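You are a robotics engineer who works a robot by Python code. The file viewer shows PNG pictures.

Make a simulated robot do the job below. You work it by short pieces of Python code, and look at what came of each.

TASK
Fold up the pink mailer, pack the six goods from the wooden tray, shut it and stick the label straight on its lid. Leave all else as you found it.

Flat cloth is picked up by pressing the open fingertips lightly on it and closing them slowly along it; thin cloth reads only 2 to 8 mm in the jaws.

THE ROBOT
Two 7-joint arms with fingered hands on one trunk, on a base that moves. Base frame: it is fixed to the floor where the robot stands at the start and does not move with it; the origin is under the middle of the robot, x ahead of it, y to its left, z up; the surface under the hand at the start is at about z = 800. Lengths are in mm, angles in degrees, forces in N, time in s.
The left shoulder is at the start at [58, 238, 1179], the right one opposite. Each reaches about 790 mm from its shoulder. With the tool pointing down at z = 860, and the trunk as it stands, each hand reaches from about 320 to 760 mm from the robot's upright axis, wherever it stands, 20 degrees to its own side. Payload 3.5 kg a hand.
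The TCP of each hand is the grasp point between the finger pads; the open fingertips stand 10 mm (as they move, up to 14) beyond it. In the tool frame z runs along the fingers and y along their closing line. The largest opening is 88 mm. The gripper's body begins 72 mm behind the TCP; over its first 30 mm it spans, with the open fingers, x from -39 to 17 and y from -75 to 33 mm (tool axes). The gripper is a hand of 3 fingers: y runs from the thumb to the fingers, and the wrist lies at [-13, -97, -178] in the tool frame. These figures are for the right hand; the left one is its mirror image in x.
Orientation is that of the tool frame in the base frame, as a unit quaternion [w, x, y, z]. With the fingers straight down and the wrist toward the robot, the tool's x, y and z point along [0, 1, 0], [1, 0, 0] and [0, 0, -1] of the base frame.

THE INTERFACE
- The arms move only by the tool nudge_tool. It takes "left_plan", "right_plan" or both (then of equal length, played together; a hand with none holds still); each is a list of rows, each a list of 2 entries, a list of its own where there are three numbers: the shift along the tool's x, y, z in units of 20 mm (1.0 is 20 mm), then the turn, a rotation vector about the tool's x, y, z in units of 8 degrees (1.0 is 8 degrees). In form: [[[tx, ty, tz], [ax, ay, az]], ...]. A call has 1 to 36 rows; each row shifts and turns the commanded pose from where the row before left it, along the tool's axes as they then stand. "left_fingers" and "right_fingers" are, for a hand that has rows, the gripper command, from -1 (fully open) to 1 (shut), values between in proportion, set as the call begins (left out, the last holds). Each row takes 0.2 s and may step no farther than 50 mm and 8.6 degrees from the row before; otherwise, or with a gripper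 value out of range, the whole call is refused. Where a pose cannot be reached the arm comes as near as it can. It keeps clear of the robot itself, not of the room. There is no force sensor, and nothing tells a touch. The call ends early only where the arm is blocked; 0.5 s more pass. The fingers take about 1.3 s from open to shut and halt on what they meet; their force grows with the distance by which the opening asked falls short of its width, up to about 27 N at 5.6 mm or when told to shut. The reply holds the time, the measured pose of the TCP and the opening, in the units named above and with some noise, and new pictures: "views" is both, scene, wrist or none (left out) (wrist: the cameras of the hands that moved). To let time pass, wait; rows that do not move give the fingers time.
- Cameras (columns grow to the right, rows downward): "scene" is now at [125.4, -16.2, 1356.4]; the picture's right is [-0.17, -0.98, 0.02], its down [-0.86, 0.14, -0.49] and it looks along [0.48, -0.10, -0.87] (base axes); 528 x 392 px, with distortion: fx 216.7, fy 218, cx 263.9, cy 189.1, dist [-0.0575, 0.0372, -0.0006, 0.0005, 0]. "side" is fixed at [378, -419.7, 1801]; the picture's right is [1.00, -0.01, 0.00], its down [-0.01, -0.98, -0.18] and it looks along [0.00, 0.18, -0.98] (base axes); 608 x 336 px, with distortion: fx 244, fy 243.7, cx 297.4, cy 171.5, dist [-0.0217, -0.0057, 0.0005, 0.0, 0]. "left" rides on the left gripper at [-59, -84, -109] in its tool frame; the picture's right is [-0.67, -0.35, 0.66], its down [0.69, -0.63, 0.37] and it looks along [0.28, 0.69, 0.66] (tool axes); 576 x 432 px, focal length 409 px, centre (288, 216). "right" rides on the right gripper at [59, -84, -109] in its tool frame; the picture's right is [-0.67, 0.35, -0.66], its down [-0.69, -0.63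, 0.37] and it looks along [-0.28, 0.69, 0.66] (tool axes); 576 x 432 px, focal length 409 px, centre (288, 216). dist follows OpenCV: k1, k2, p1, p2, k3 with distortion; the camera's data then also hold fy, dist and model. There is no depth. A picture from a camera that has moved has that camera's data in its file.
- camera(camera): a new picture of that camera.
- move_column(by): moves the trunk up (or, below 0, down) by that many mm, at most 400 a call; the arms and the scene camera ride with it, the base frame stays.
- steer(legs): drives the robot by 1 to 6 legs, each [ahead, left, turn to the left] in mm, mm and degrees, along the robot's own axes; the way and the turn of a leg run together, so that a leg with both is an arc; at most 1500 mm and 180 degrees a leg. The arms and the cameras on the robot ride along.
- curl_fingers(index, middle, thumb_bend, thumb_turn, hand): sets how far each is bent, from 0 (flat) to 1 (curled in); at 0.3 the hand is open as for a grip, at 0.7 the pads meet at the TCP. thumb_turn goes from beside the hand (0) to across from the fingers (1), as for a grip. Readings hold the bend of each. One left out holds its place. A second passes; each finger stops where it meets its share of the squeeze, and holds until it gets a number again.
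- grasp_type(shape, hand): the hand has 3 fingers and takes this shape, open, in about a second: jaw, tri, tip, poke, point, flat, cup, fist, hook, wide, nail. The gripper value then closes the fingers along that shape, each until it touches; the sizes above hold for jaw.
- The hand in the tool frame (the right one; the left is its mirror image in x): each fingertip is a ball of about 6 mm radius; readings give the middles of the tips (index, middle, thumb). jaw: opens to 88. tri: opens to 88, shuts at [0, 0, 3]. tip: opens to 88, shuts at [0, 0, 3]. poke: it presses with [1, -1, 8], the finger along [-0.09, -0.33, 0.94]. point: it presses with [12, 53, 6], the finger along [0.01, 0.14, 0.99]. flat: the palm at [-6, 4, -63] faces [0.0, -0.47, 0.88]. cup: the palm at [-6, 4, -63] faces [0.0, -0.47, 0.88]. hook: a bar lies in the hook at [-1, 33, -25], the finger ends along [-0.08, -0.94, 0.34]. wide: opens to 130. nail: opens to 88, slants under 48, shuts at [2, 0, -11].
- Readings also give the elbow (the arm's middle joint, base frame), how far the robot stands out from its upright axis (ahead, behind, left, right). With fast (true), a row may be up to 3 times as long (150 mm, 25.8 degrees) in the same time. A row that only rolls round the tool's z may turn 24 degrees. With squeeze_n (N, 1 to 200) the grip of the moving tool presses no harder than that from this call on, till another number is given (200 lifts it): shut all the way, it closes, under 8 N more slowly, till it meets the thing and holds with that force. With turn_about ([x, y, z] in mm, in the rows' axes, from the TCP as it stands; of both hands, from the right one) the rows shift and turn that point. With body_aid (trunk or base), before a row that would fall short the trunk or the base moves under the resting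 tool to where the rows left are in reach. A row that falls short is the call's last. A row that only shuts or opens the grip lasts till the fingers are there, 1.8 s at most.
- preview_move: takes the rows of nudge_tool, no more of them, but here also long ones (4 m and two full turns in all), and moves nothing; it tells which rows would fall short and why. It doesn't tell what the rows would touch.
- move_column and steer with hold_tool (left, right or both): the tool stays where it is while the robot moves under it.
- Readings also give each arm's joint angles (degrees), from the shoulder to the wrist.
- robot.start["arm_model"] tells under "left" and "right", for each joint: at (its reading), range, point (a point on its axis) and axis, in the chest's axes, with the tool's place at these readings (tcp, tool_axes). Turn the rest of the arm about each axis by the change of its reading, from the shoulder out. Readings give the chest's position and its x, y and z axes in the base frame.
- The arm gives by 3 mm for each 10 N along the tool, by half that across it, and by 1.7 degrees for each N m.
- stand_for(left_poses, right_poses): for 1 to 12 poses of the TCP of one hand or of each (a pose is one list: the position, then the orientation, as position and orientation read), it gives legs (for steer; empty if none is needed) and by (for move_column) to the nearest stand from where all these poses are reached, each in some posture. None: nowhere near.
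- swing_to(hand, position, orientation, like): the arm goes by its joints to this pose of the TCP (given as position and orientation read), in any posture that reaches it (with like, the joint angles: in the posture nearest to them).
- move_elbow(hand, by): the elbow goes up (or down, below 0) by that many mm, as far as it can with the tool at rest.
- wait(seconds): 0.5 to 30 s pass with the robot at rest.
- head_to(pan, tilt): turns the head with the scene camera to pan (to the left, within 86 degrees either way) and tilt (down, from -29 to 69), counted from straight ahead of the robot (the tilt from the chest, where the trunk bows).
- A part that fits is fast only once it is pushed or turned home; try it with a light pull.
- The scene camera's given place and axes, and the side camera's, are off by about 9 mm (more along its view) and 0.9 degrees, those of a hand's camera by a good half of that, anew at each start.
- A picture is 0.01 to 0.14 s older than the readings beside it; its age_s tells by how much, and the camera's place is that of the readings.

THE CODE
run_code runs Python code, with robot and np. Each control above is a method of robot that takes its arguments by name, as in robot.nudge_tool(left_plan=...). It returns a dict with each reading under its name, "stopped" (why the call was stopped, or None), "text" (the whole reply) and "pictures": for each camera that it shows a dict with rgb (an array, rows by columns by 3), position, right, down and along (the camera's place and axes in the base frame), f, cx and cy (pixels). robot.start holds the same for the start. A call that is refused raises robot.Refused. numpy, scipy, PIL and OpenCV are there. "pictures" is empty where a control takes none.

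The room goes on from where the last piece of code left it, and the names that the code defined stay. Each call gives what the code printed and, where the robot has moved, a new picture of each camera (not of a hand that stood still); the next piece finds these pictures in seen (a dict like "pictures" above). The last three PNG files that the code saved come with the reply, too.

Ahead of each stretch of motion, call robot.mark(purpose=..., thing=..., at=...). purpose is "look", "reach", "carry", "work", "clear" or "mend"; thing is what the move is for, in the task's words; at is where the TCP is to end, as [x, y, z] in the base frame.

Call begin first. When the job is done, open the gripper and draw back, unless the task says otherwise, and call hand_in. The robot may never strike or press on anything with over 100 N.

Request:
begin()

```text
The code runs in /workdir/runs/start0.
time: 0.0
left_position: [524.8, 91.1, 1023.8]
left_orientation: [-0.002, 0.708, 0.707, 0.0]
left_finger_gap: 88.1
left_shape: jaw
left_bend: [0.3, 0.3, 0.3, 0.97]
left_fingertips: [[-4.9, 48.5, 2.0], [8.4, 50.2, 3.0], [-0.2, -50.2, 0.8]]
left_joint angles: [50.3, -11.7, 1.6, 108.1, 41.8, -147.3, 65.8]
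left_elbow: [259.3, 142.6, 973.8]
right_position: [416.8, -350.1, 894.7]
right_orientation: [0.0, 0.707, 0.707, 0.0]
right_finger_gap: 87.6
right_shape: jaw
right_bend: [0.3, 0.3, 0.3, 0.97]
right_fingertips: [[4.5, 49.2, 2.0], [-8.4, 50.3, 3.6], [0.4, -48.7, 0.9]]
right_joint angles: [10.9, 81.4, -20.7, 127.2, 61.9, -67.3, 72.4]
right_elbow: [94.3, -535.2, 1119.4]
trunk travel left (down, up): [-253.0, 201.0]
robot x, y, heading: [-1.0, 4.8, 0.1]
stands out: [589.0, 230.0, 313.0, 606.0]
chest position: [4.5, -1.2, 1176.5]
chest axes: [[0.9938, 0.0002, -0.1107], [0.0, 1.0, 0.0016], [0.1107, -0.0016, 0.9938]]
head pan, tilt: [-10.1, 54.1]
at 0 s; pictures: scene, right, left, side
```

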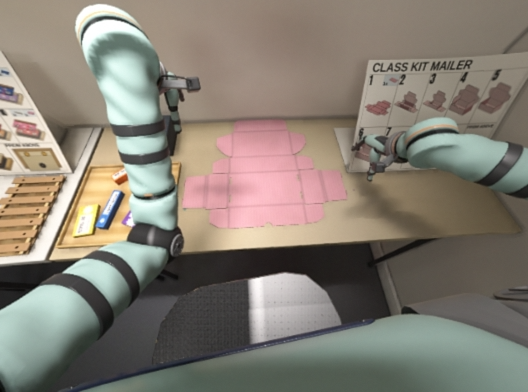

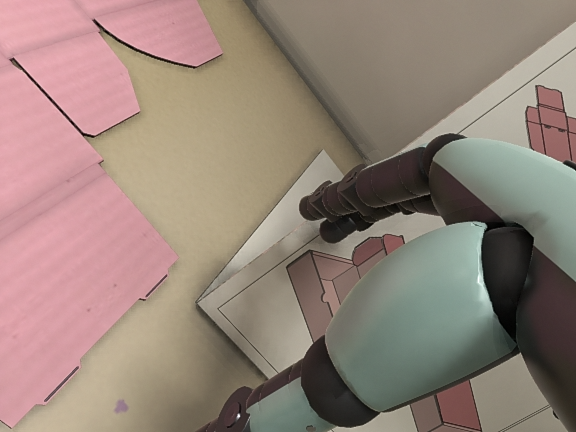

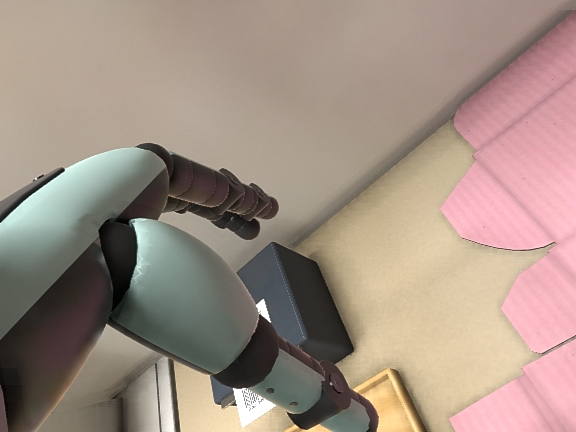

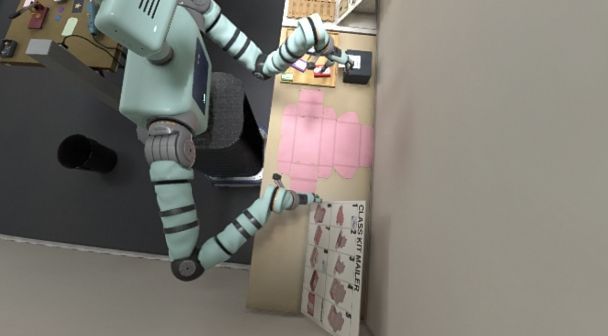

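```python
import numpy as np, cv2, json
from PIL import Image
st=robot.start
print({k:(v if k not in('pictures',) else None) for k,v in st.items()})
for k,p in st['pictures'].items():
    print(k,{a:b for a,b in p.items() if a!='rgb'})
def save(img,name,s=1):
    im=Image.fromarray(img)
    if s!=1: im=im.resize((int(im.width*s),int(im.height*s)),Image.LANCZOS)
    im.save(name)
save(st['pictures']['scene']['rgb'],'scene0.png',3)
save(st['pictures']['side']['rgb'],'side0.png',3)
import os;print(os.getcwd(),os.listdir('.'))
```

```text
{'stopped': None, 'text': 'time: 0.0\nleft_position: [524.8, 91.1, 1023.8]\nleft_orientation: [-0.002, 0.708, 0.707, 0.0]\nleft_finger_gap: 88.1\nleft_shape: jaw\nleft_bend: [0.3, 0.3, 0.3, 0.97]\nleft_fingertips: [[-4.9, 48.5, 2.0], [8.4, 50.2, 3.0], [-0.2, -50.2, 0.8]]\nleft_joint angles: [50.3, -11.7, 1.6, 108.1, 41.8, -147.3, 65.8]\nleft_elbow: [259.3, 142.6, 973.8]\nright_position: [416.8, -350.1, 894.7]\nright_orientation: [0.0, 0.707, 0.707, 0.0]\nright_finger_gap: 87.6\nright_shape: jaw\nright_bend: [0.3, 0.3, 0.3, 0.97]\nright_fingertips: [[4.5, 49.2, 2.0], [-8.4, 50.3, 3.6], [0.4, -48.7, 0.9]]\nright_joint angles: [10.9, 81.4, -20.7, 127.2, 61.9, -67.3, 72.4]\nright_elbow: [94.3, -535.2, 1119.4]\ntrunk travel left (down, up): [-253.0, 201.0]\nrobot x, y, heading: [-1.0, 4.8, 0.1]\nstands out: [589.0, 230.0, 313.0, 606.0]\nchest position: [4.5, -1.2, 1176.5]\nchest axes: [[0.9938, 0.0002, -0.1107], [0.0, 1.0, 0.0016], [0.1107, -0.0016, 0.9938]]\nhead pan, tilt: [-10.1, 54.1]', 'time': 0.0, 'left_position': [524.8, 91.1, 1023.8], 'left_orientation': [-0.002, 0.708, 0.707, 0.0], 'left_finger_gap': 88.1, 'left_shape': 'jaw', 'left_bend': [0.3, 0.3, 0.3, 0.97], 'left_fingertips': [[-4.9, 48.5, 2.0], [8.4, 50.2, 3.0], [-0.2, -50.2, 0.8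]], 'left_joint angles': [50.3, -11.7, 1.6, 108.1, 41.8, -147.3, 65.8], 'left_elbow': [259.3, 142.6, 973.8], 'right_position': [416.8, -350.1, 894.7], 'right_orientation': [0.0, 0.707, 0.707, 0.0], 'right_finger_gap': 87.6, 'right_shape': 'jaw', 'right_bend': [0.3, 0.3, 0.3, 0.97], 'right_fingertips': [[4.5, 49.2, 2.0], [-8.4, 50.3, 3.6], [0.4, -48.7, 0.9]], 'right_joint angles': [10.9, 81.4, -20.7, 127.2, 61.9, -67.3, 72.4], 'right_elbow': [94.3, -535.2, 1119.4], 'trunk travel left (down, up)': [-253.0, 201.0], 'robot x, y, heading': [-1.0, 4.8, 0.1], 'stands out': [589.0, 230.0, 313.0, 606.0], 'chest position': [4.5, -1.2, 1176.5], 'chest axes': [[0.9938, 0.0002, -0.1107], [0.0, 1.0, 0.0016], [0.1107, -0.0016, 0.9938]], 'head pan, tilt': [-10.1, 54.1], 'pictures': None, 'arm_model': {'left': {'at': [50.26, -11.66, 1.59, 108.11, 41.81, -147.32, 65.84], 'range': [[-66.0, 170.0], [-23.0, 147.0], [-147.0, 147.0], [2.0, 144.0], [-164.0, 164.0], [-164.0, 164.0], [-172.0, 172.0]], 'point': [[37.1, 174.8, 0.7], [52.4, 240.1, 7.5], [113.4, 213.3, -53.5], [274.4, 145.0, -174.7], [335.9, 126.1, -103.5], [414.7, 107.0, 73.2], [452.5, 106.9, 33.2]], 'axis': [[0.0005, -0.9558, -0.294], [0.6375, -0.2262, 0.7365], [-0.6751, 0.2966, 0.6755], [-0.3534, -0.9337, 0.0567], [-0.4056, 0.0983, -0.9088], [-0.9176, -0.3547, -0.1792], [-0.6875, 0.0015, 0.7262]], 'slides': [False, False, False, False, False, False, False], 'tcp': [530.9, 94.0, -92.7], 'tool_axes': [[0.0001, 1.0, -0.002], [0.9937, 0.0001, 0.112], [0.112, -0.002, -0.9937]]}, 'right': {'at': [10.89, 81.39, -20.68, 127.16, 61.94, -67.34, 72.37], 'range': [[-66.0, 170.0], [-23.0, 147.0], [-147.0, 147.0], [2.0, 144.0], [-164.0, 164.0], [-164.0, 164.0], [-172.0, 172.0]], 'point': [[37.0, -171.2, 1.2], [40.8, -238.5, 1.7], [48.2, -327.6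, -11.0], [93.9, -532.5, -45.6], [179.7, -491.1, -56.7], [321.7, -358.7, -66.9], [359.5, -358.8, -106.9]], 'axis': [[-0.0009, -0.9549, 0.297], [-0.9816, -0.056, -0.1828], [0.0824, -0.9866, -0.1405], [0.1853, -0.1234, 0.9749], [0.7305, 0.6808, -0.0527], [0.9431, -0.2614, 0.2054], [0.6878, -0.0025, -0.7259]], 'slides': [False, False, False, False, False, False, False], 'tcp': [438.0, -346.6, -232.8], 'tool_axes': [[-0.0002, 1.0, -0.0036], [0.9937, 0.0006, 0.1124], [0.1124, -0.0035, -0.9937]]}}}
scene {'position': array([ 125.4,  -16.2, 1356.4]), 'right': array([-0.1745, -0.9845,  0.0179]), 'down': array([-0.8579,  0.1431, -0.4936]), 'along': array([ 0.4833, -0.1015, -0.8695]), 'f': 216.7, 'cx': 263.9, 'cy': 189.1, 'fy': 218.0, 'dist': array([-0.0575,  0.0372, -0.0006,  0.0005,  0.    ]), 'model': 'radial', 'age_s': 0.032}
right {'position': array([ 333.2, -290.6, 1004.8]), 'right': array([ 0.3502, -0.6688,  0.6558]), 'down': array([-0.6287, -0.6868, -0.3646]), 'along': array([ 0.6942, -0.2846, -0.6611]), 'f': 409.4, 'cx': 288.0, 'cy': 216.0, 'age_s': 0.038}
left {'position': array([ 440.7,   31.1, 1132.4]), 'right': array([-0.3486, -0.6702, -0.6552]), 'down': array([-0.631 ,  0.6848, -0.3646]), 'along': array([ 0.6931,  0.2863, -0.6616]), 'f': 409.4, 'cx': 288.0, 'cy': 216.0, 'age_s': 0.022}
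side {'position': array([ 378. , -419.7, 1801. ]), 'right': array([ 0.9999, -0.0119,  0.    ]), 'down': array([-0.0117, -0.9829, -0.1839]), 'along': array([ 0.0022,  0.1839, -0.9829]), 'f': 244.0, 'cx': 297.4, 'cy': 171.5, 'fy': 243.7, 'dist': array([-0.0217, -0.0057,  0.0005,  0.    ,  0.    ]), 'model': 'radial', 'age_s': 0.021}
/workdir/runs/start0 ['now.json', '.link', '.new', '.mark', 'side0.png', '.shown', 'scene0.png', 'printed.txt', 'pics']
at 0 s; pictures: scene0.png, side0.png
```

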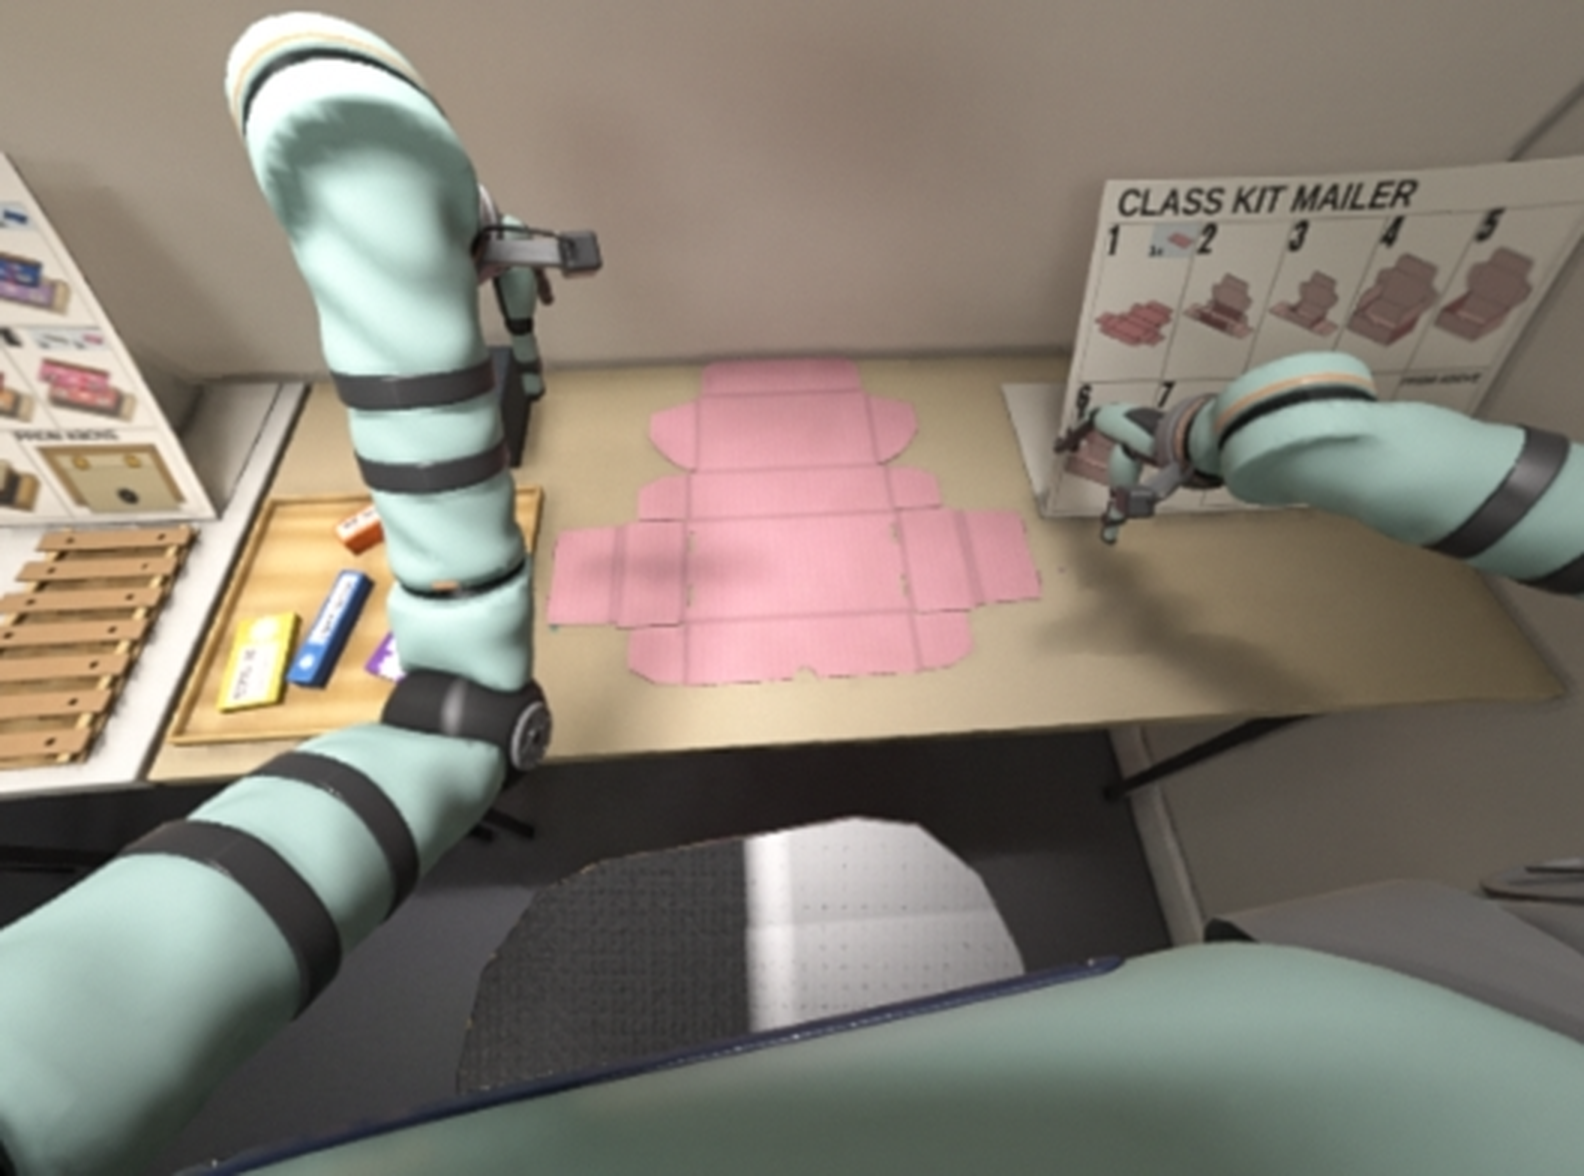

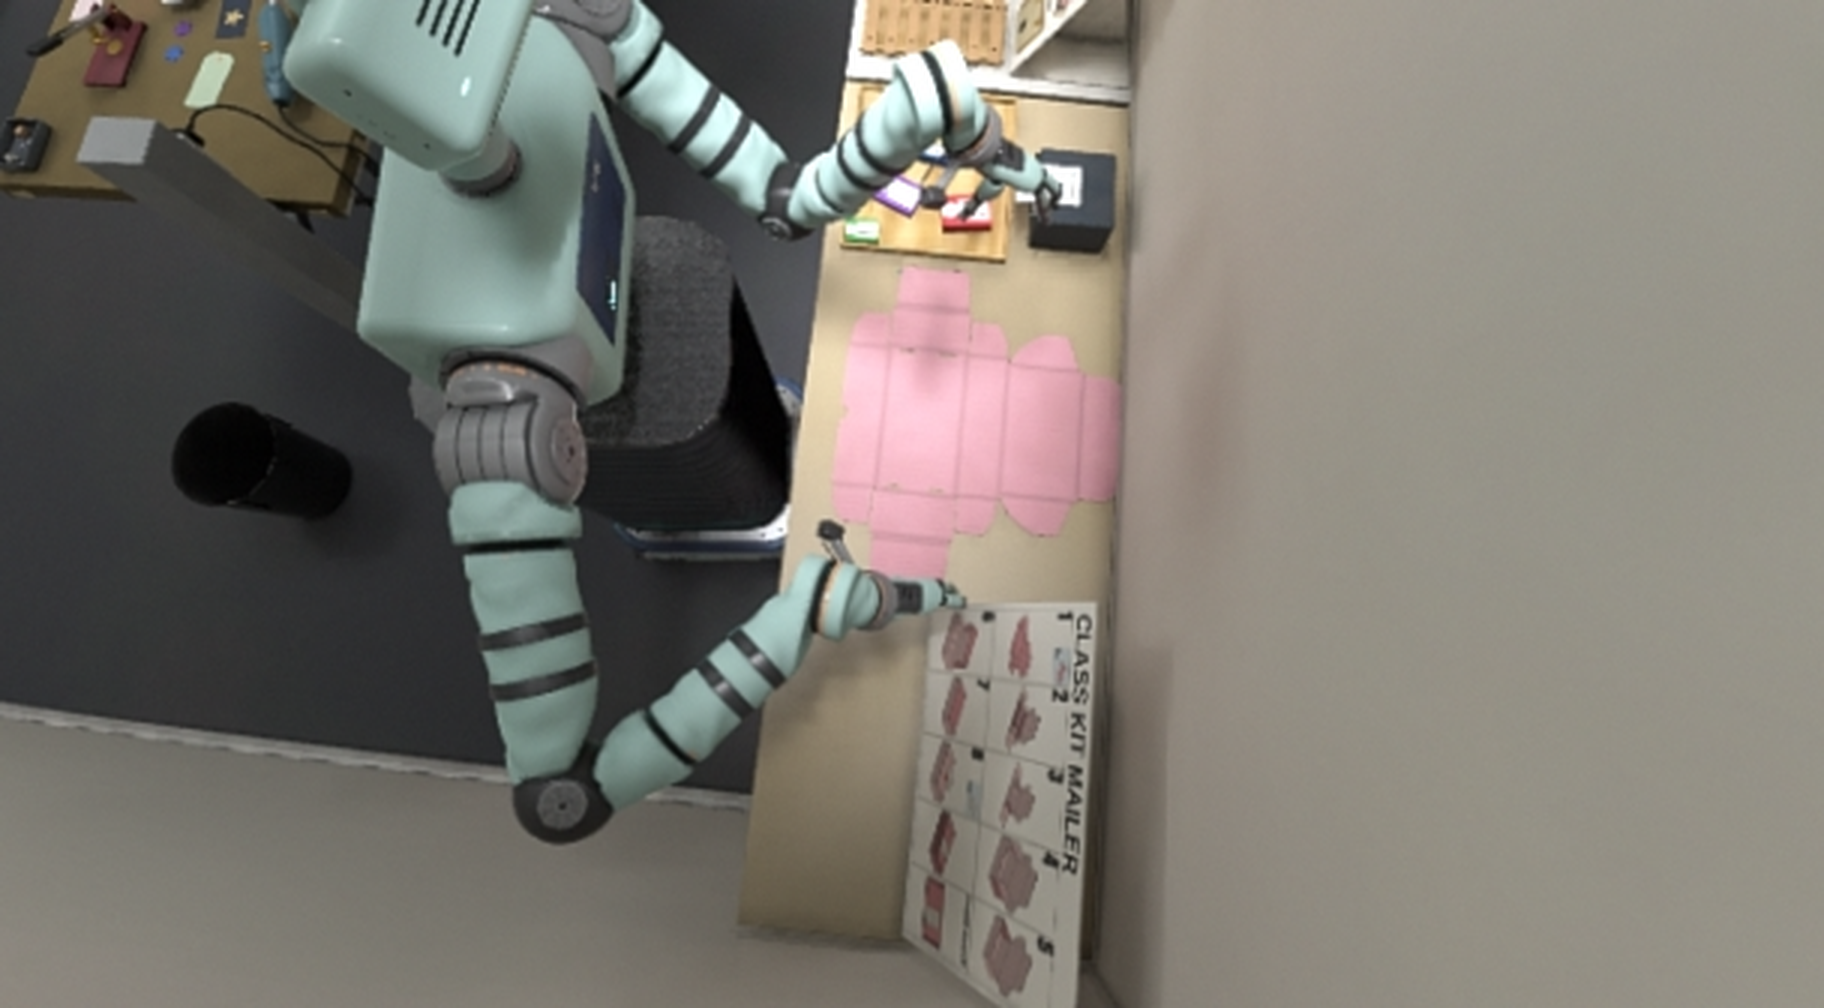

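```python
from scipy.spatial.transform import Rotation as Rot
def cam_R(p): return np.array([p['right'],p['down'],p['along']],float)
def proj(p,X):
    X=np.atleast_2d(np.array(X,float)); Y=(X-np.array(p['position']))@cam_R(p).T
    x=Y[:,0]/Y[:,2]; y=Y[:,1]/Y[:,2]
    d=p.get('dist'); 
    if d is not None:
        k1,k2,p1,p2,k3=d; r2=x*x+y*y; s=1+k1*r2+k2*r2**2+k3*r2**3
        x,y=x*s+2*p1*x*y+p2*(r2+2*x*x), y*s+p1*(r2+2*y*y)+2*p2*x*y
    return np.c_[p['f']*x+p['cx'],p.get('fy',p['f'])*y+p['cy']]
def ray(p,uv):
    K=np.array([[p['f'],0,p['cx']],[0,p.get('fy',p['f']),p['cy']],[0,0,1.]])
    d=p.get('dist'); d=np.zeros(5) if d is None else np.array(d,float)
    n=cv2.undistortPoints(np.array(uv,float).reshape(-1,1,2),K,d).reshape(-1,2)
    v=np.c_[n,np.ones(len(n))]@cam_R(p); return v/np.linalg.norm(v,axis=1)[:,None]
def onz(p,uv,z=800):
    v=ray(p,uv); o=np.array(p['position'],float); t=(z-o[2])/v[:,2]; return o+v*t[:,None]
def tri(obs):
    A=np.zeros((3,3));b=np.zeros(3)
    for p,uv in obs:
        v=ray(p,uv)[0];M=np.eye(3)-np.outer(v,v);A+=M;b+=M@np.array(p['position'])
    X=np.linalg.solve(A,b)
    return X,[ (proj(p,X)[0]-np.array(uv)).round(1) for p,uv in obs]
def rect(p,x0,x1,y0,y1,z=800,s=2,grid=50,img=None):
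    # top view: up=+x, left=+y
    xs=np.arange(x1,x0,-1/s); ys=np.arange(y1,y0,-1/s)
    Yg,Xg=np.meshgrid(ys,xs); P=np.c_[Xg.ravel(),Yg.ravel(),np.full(Xg.size,z)]
    uv=proj(p,P).astype(np.float32); dep=(P-np.array(p['position']))@np.array(p['along']); uv[dep<=0]=-10
    im=cv2.remap(p['rgb'] if img is None else img,uv[:,0].reshape(Xg.shape),uv[:,1].reshape(Xg.shape),cv2.INTER_CUBIC)
    im=np.ascontiguousarray(im)
    if grid:
        for x in np.arange(np.ceil(x0/grid)*grid,x1,grid):
            r=int((x1-x)*s); cv2.line(im,(0,r),(12,r),(0,0,255),1); cv2.putText(im,str(int(x)),(14,r+4),0,0.45,(0,0,255),1)
            for y in np.arange(np.ceil(y0/grid)*grid,y1,grid):
                c=int((y1-y)*s); cv2.drawMarker(im,(c,r),(0,0,255),cv2.MARKER_CROSS,7,1)
        for y in np.arange(np.ceil(y0/grid)*grid,y1,grid):
            c=int((y1-y)*s); cv2.putText(im,str(int(y)),(c-14,14),0,0.45,(0,0,255),1)
    return im
def avgcam(name,n=6):
    ps=[robot.camera(camera=name)['pictures'][name] for i in range(n)]
    p=dict(ps[-1]); p['rgb']=np.mean([q['rgb'].astype(float) for q in ps],0).round().astype(np.uint8); return p
S0=avgcam('scene'); D0=avgcam('side'); R0=avgcam('right',3); L0=avgcam('left',3)
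save(rect(S0,230,700,-400,450),'a.png'); save(rect(D0,230,700,-400,450),'b.png')
a=rect(R0,230,700,-400,450);b=rect(L0,230,700,-400,450)
save(np.maximum(a,b),'c.png')
```

```text
at 0 s; pictures: a.png, b.png, c.png
```

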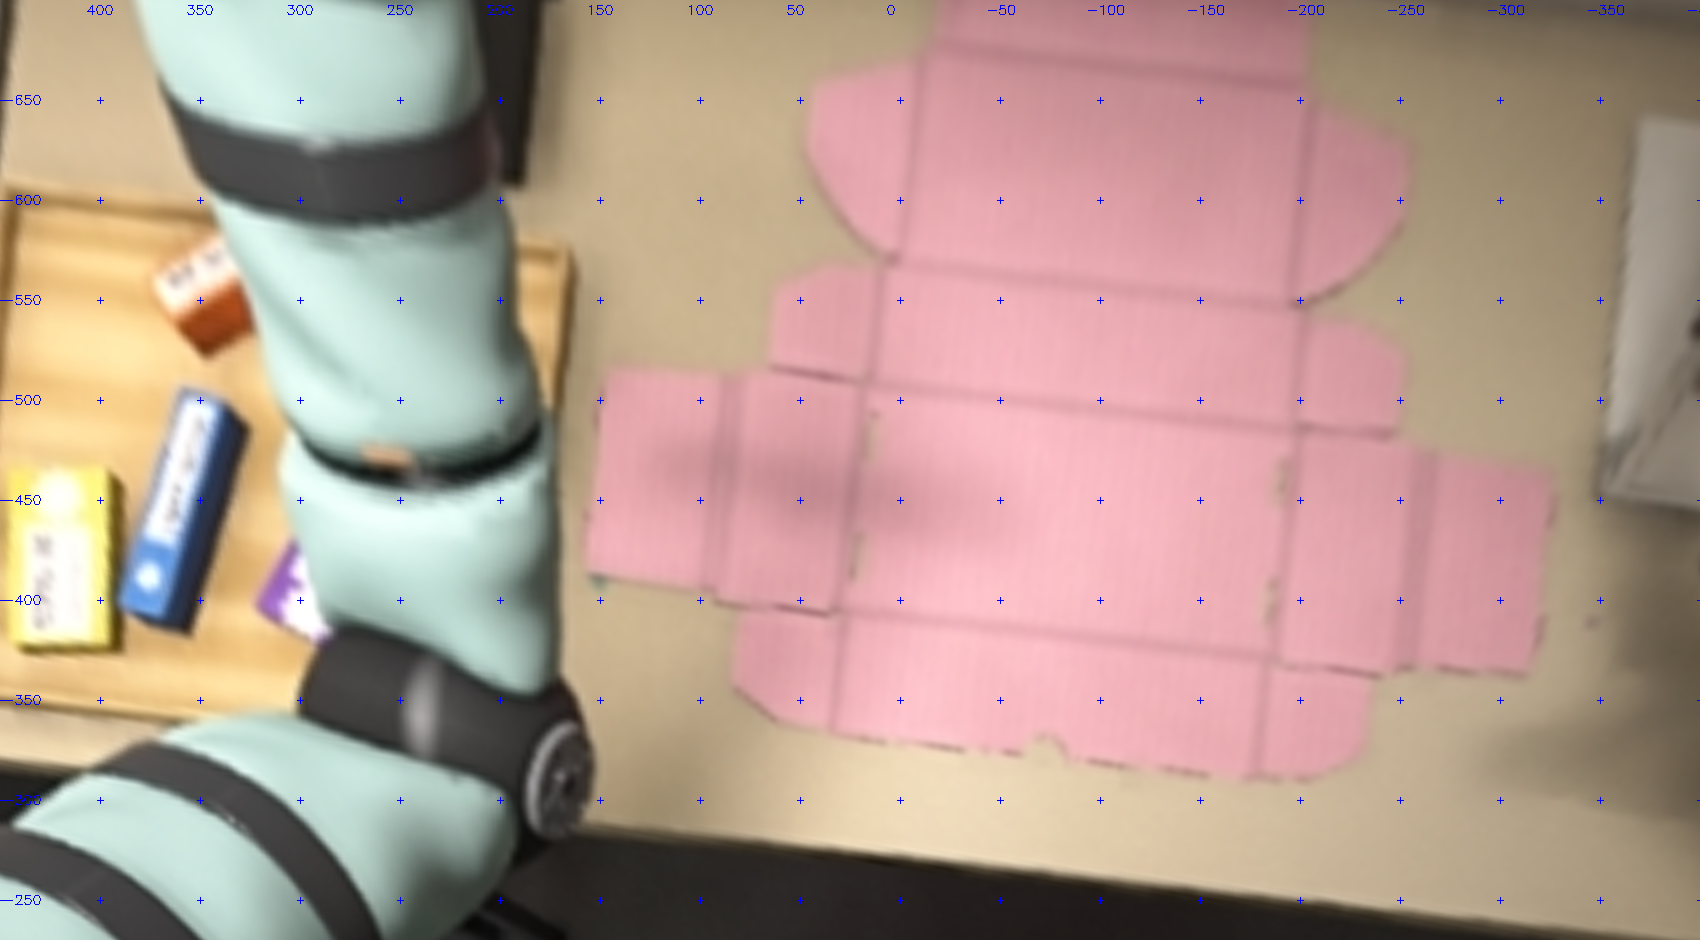

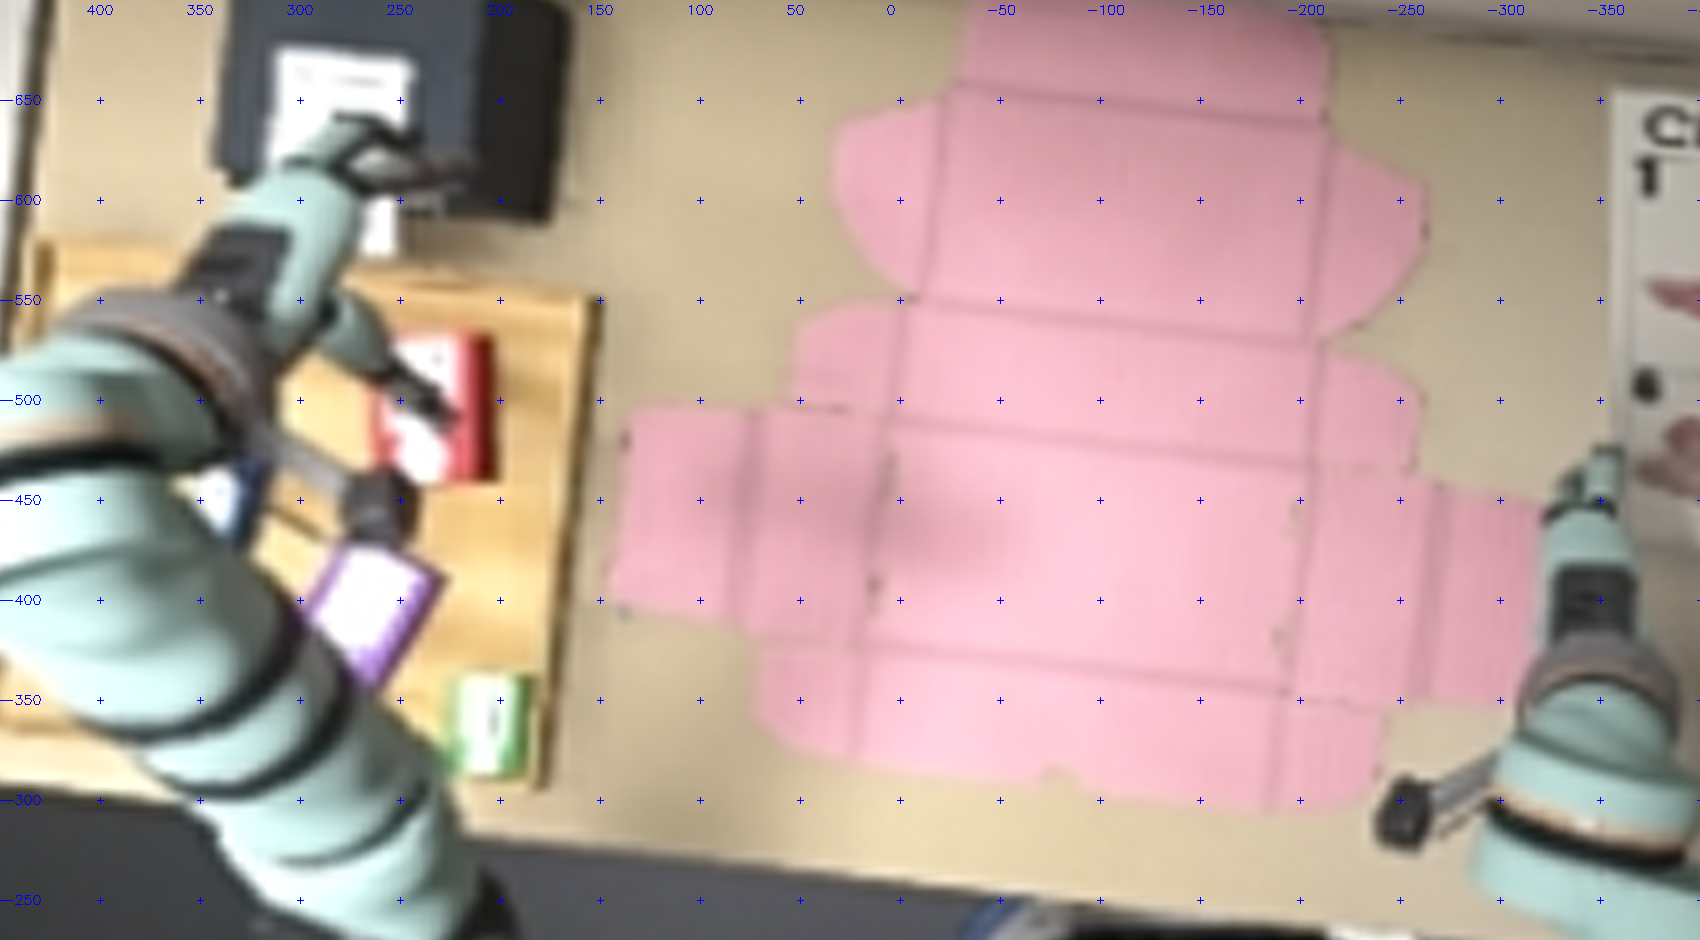

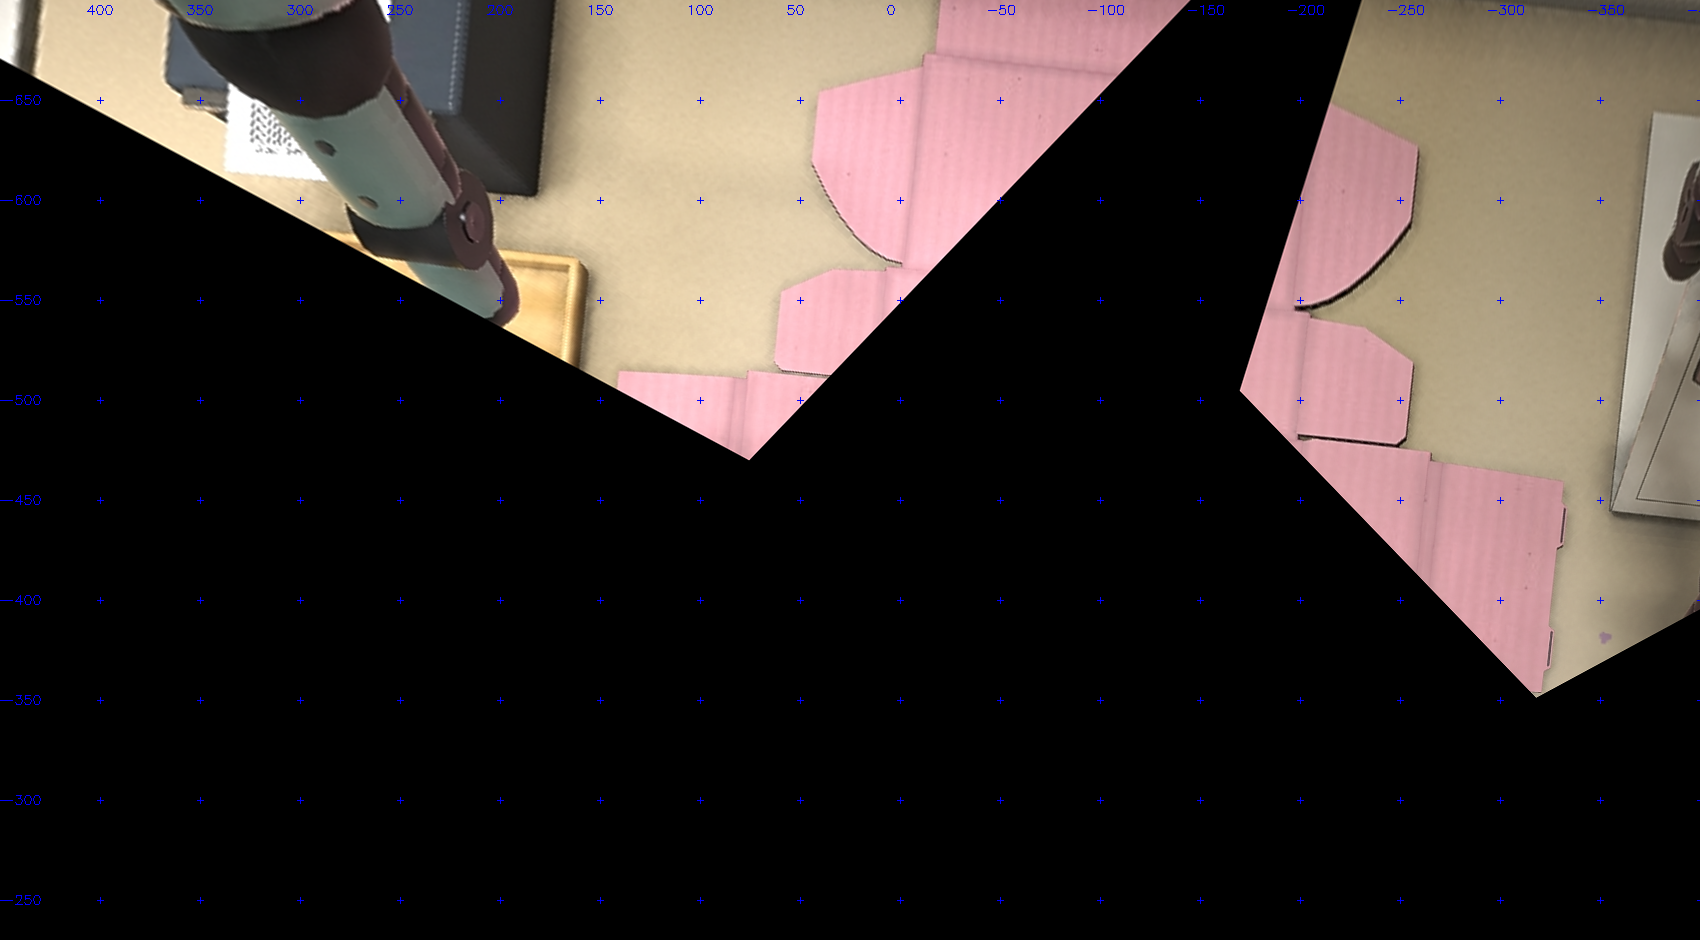

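```python
def crop(p,u0,v0,u1,v1,s=4,grid=0):
    img=p['rgb'] if isinstance(p,dict) else p
    im=cv2.resize(img[v0:v1,u0:u1],None,fx=s,fy=s,interpolation=cv2.INTER_CUBIC)
    if grid:
        for u in range(int(np.ceil(u0/grid))*grid,u1,grid):
            c=int((u-u0+.5)*s); cv2.line(im,(c,0),(c,8),(0,0,255),1); cv2.putText(im,str(u),(c-12,20),0,0.4,(0,0,255),1)
            for v in range(int(np.ceil(v0/grid))*grid,v1,grid):
                cv2.drawMarker(im,(c,int((v-v0+.5)*s)),(0,0,255),cv2.MARKER_CROSS,5,1)
        for v in range(int(np.ceil(v0/grid))*grid,v1,grid):
            r=int((v-v0+.5)*s); cv2.putText(im,str(v),(2,r+4),0,0.4,(0,0,255),1)
    return im
S0=avgcam('scene',16); D0=avgcam('side',16)
save(crop(S0,340,45,528,185,8),'a.png')
save(np.rot90(crop(D0,295,195,375,336,11),1).copy(),'b.png')
save(R0['rgb'],'c.png',2.5)
```

```text
at 0 s; pictures: a.png, b.png, c.png
```

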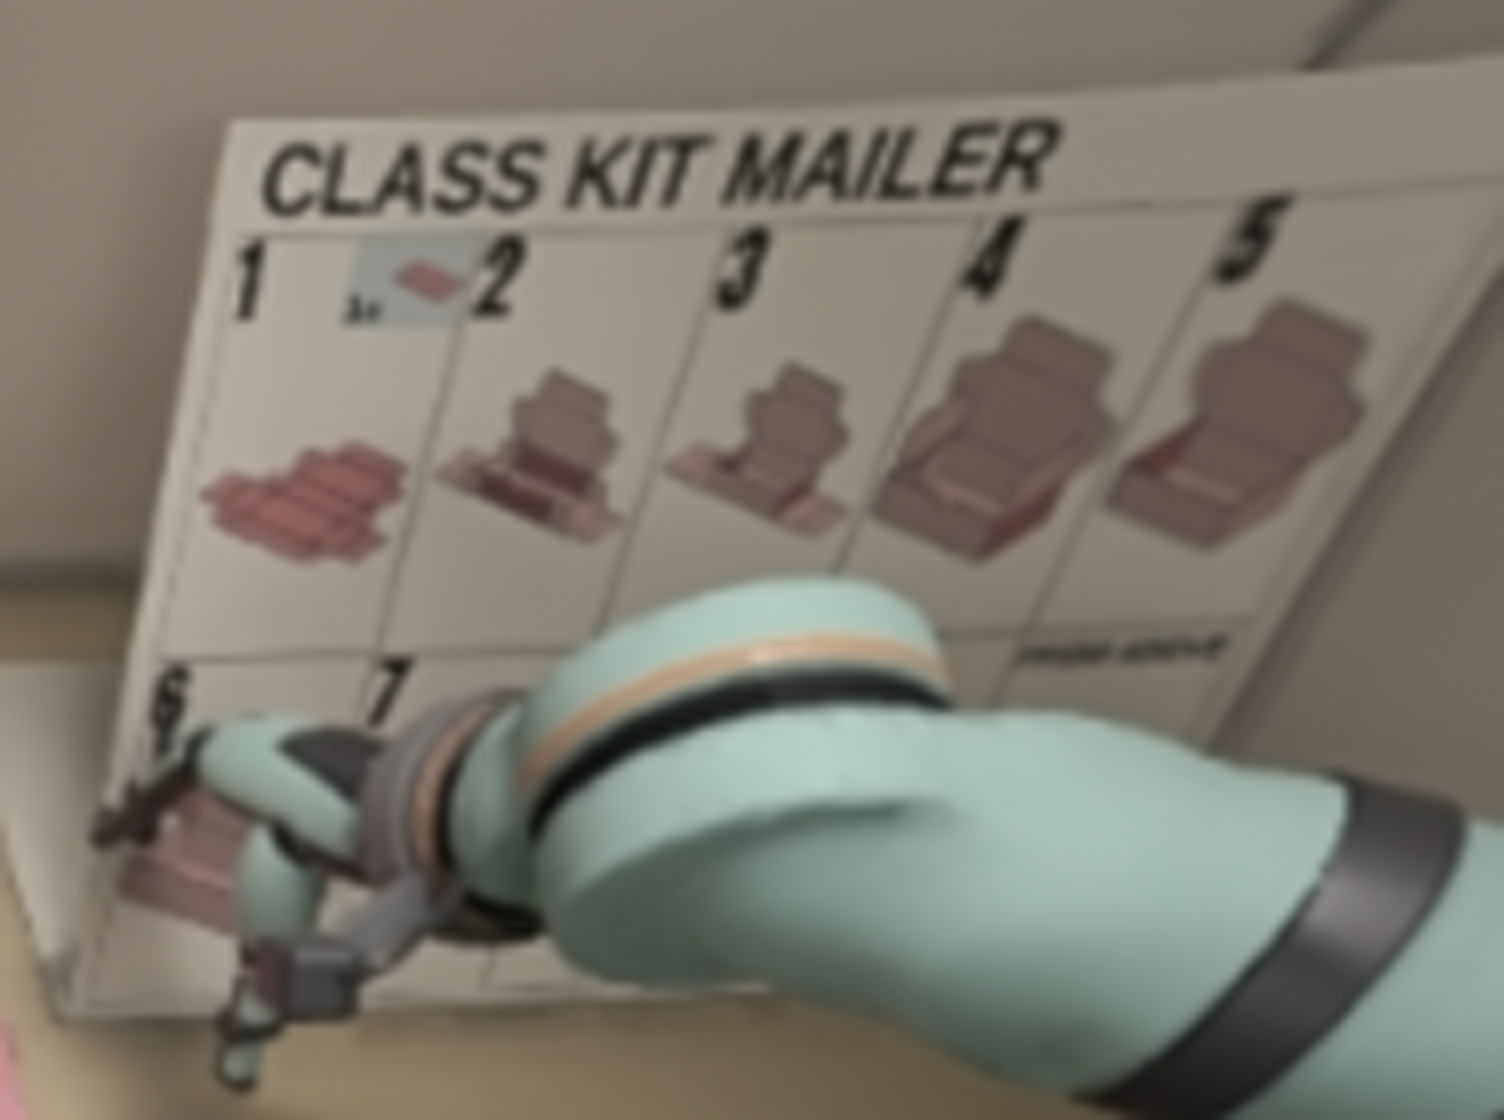

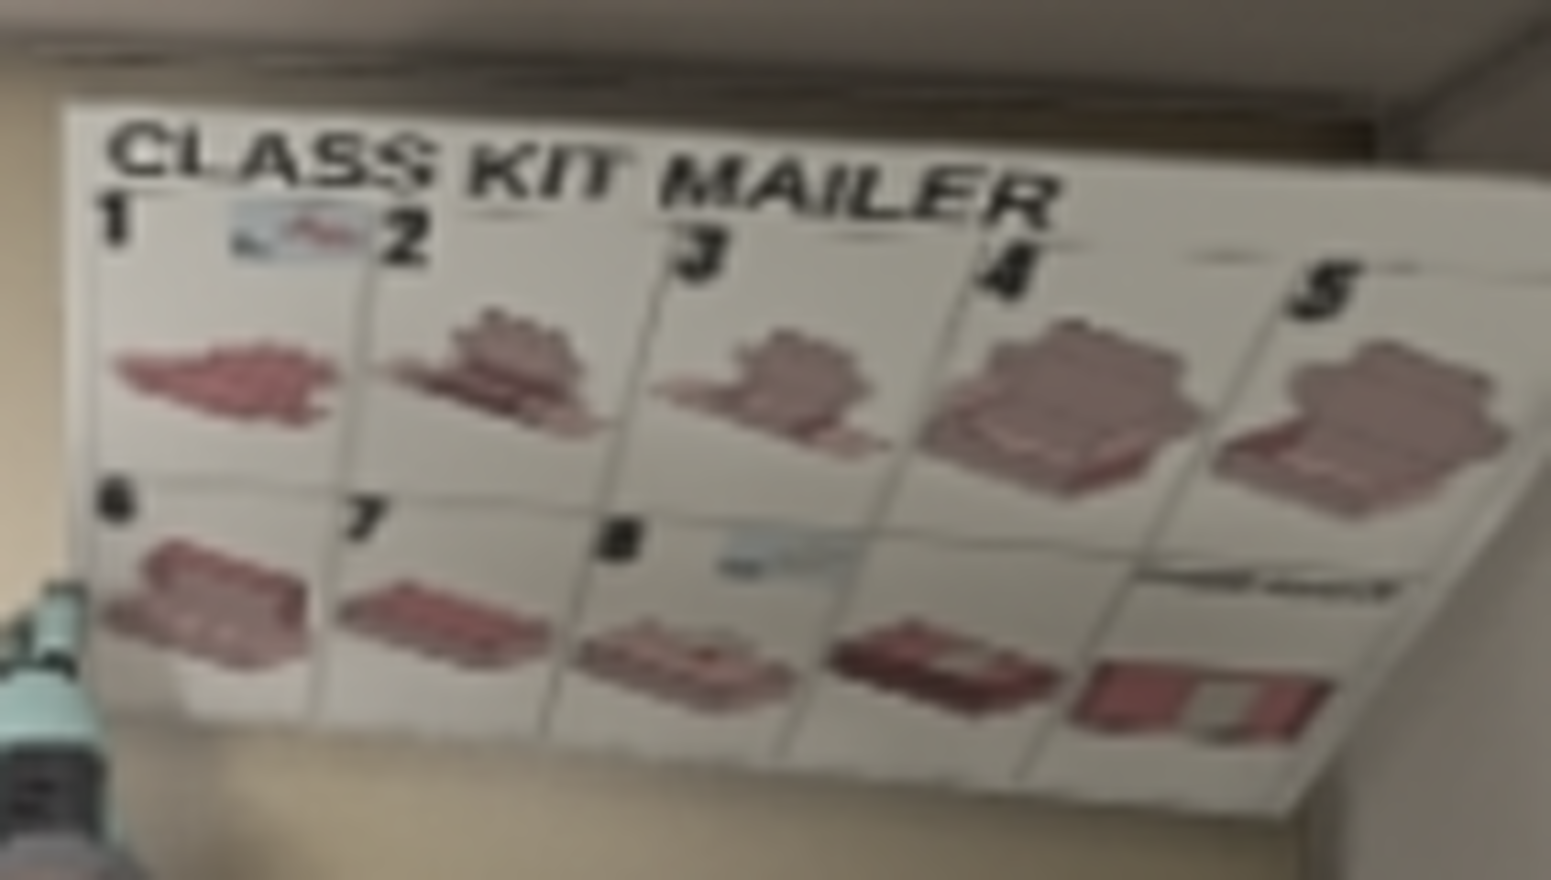

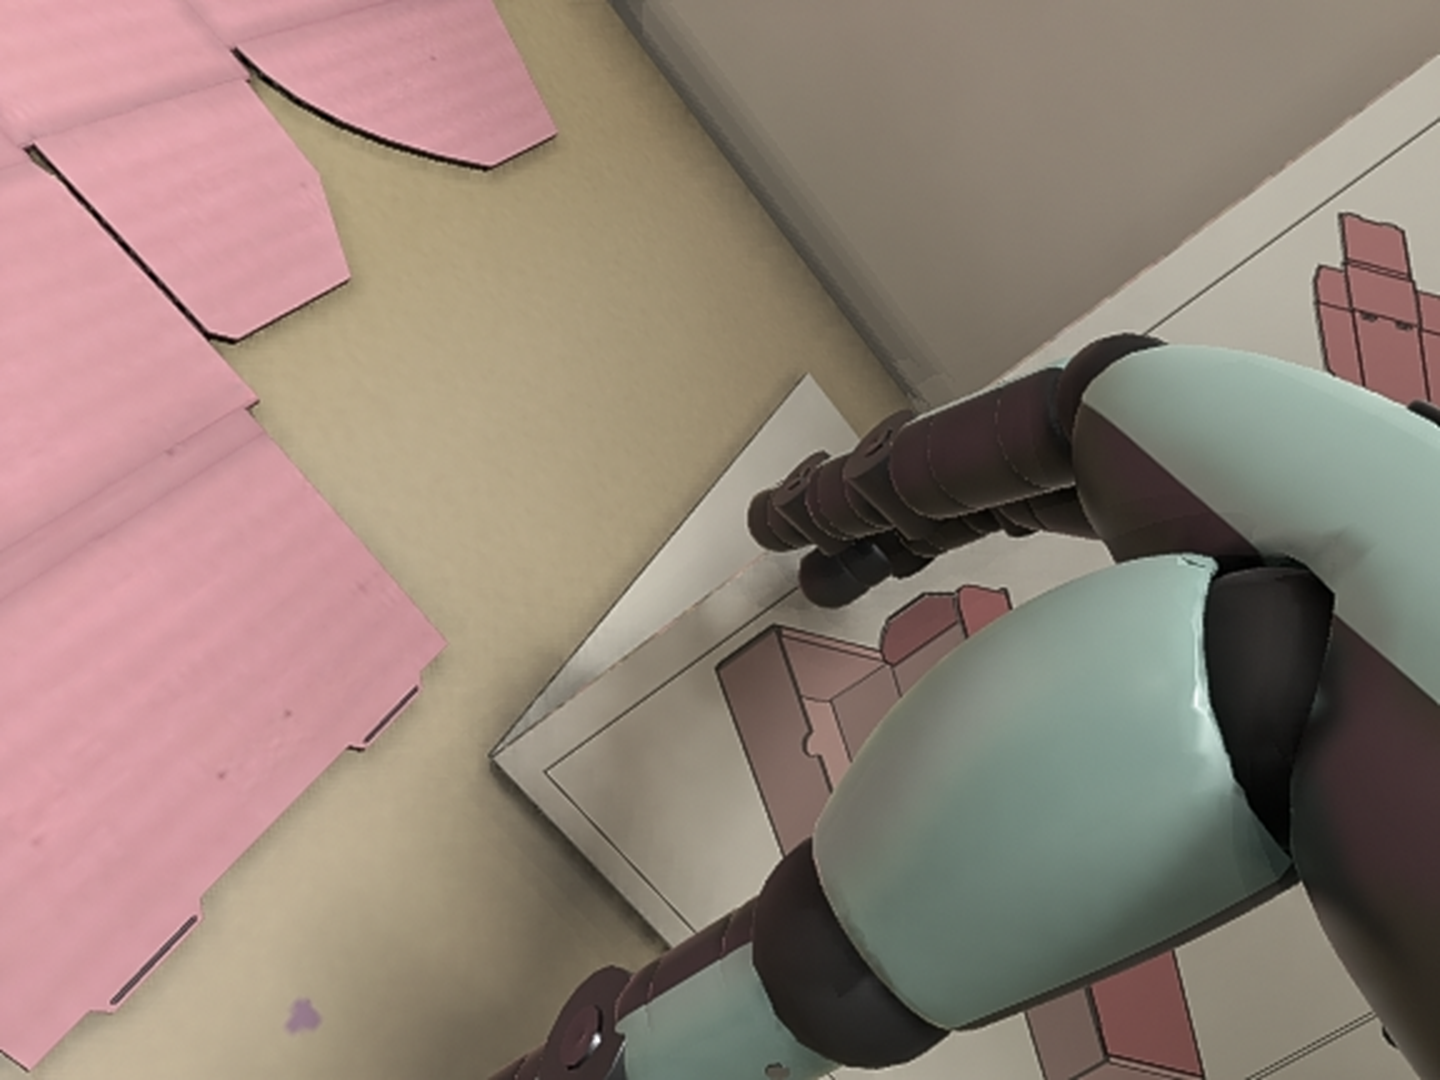

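```python
def q2R(q): return Rot.from_quat([q[1],q[2],q[3],q[0]]).as_matrix()
def R2q(R):
    q=Rot.from_matrix(R).as_quat(); return [q[3],q[0],q[1],q[2]]
def rv(ax,deg): ax=np.array(ax,float); return Rot.from_rotvec(ax/np.linalg.norm(ax)*np.radians(deg)).as_matrix()
RD=np.array([[0,1,0],[1,0,0],[0,0,-1.]]).T
class Fr:
    def __init__(s,x,y,th,z=800): s.o=np.array([x,y,z],float); s.th=th; s.R=rv([0,0,1],th)
    def p(s,*a):
        a=np.array(a[0] if len(a)==1 else a,float); return a@s.R.T+s.o
    def inv(s,X): return (np.array(X,float)-s.o)@s.R
B=Fr(440.3,-85,-6.2)
def rectB(p,F,u0,u1,v0,v1,h=0,s=3,grid=20):
    xs=np.arange(u1,u0,-1/s); ys=np.arange(v1,v0,-1/s)
    Yg,Xg=np.meshgrid(ys,xs); P=F.p(np.c_[Xg.ravel(),Yg.ravel(),np.full(Xg.size,h)])
    uv=proj(p,P).astype(np.float32); dep=(P-np.array(p['position']))@np.array(p['along']); uv[dep<=0]=-10
    im=np.ascontiguousarray(cv2.remap(p['rgb'],uv[:,0].reshape(Xg.shape),uv[:,1].reshape(Xg.shape),cv2.INTER_CUBIC))
    if grid:
        for x in np.arange(np.ceil(u0/grid)*grid,u1,grid):
            r=int(round((u1-x)*s)); cv2.putText(im,str(int(x)),(2,r+4),0,0.4,(0,0,255),1)
            for y in np.arange(np.ceil(v0/grid)*grid,v1,grid):
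                cv2.drawMarker(im,(int(round((v1-y)*s)),r),(0,0,255),cv2.MARKER_CROSS,5,1)
        for y in np.arange(np.ceil(v0/grid)*grid,v1,grid):
            c=int(round((v1-y)*s)); cv2.putText(im,str(int(y)),(c-14,12),0,0.4,(0,0,255),1)
    return im
save(rectB(S0,B,-140,300,-270,270,2),'a.png')
save(np.maximum(rectB(L0,B,-140,300,-270,270,2),rectB(R0,B,-140,300,-270,270,2)),'b.png')
save(rectB(D0,Fr(420,-95,-6.0),-140,300,-270,270,2),'c.png')
print(tri([(S0,(368.5,60.3)),(D0,(365.5,200.7))]))
```

```text
(array([ 589.54123637, -367.68316457, 1065.01161275]), [array([3. , 1.9]), array([ 1.9, -2.1])])
at 0 s; pictures: a.png, b.png, c.png
```

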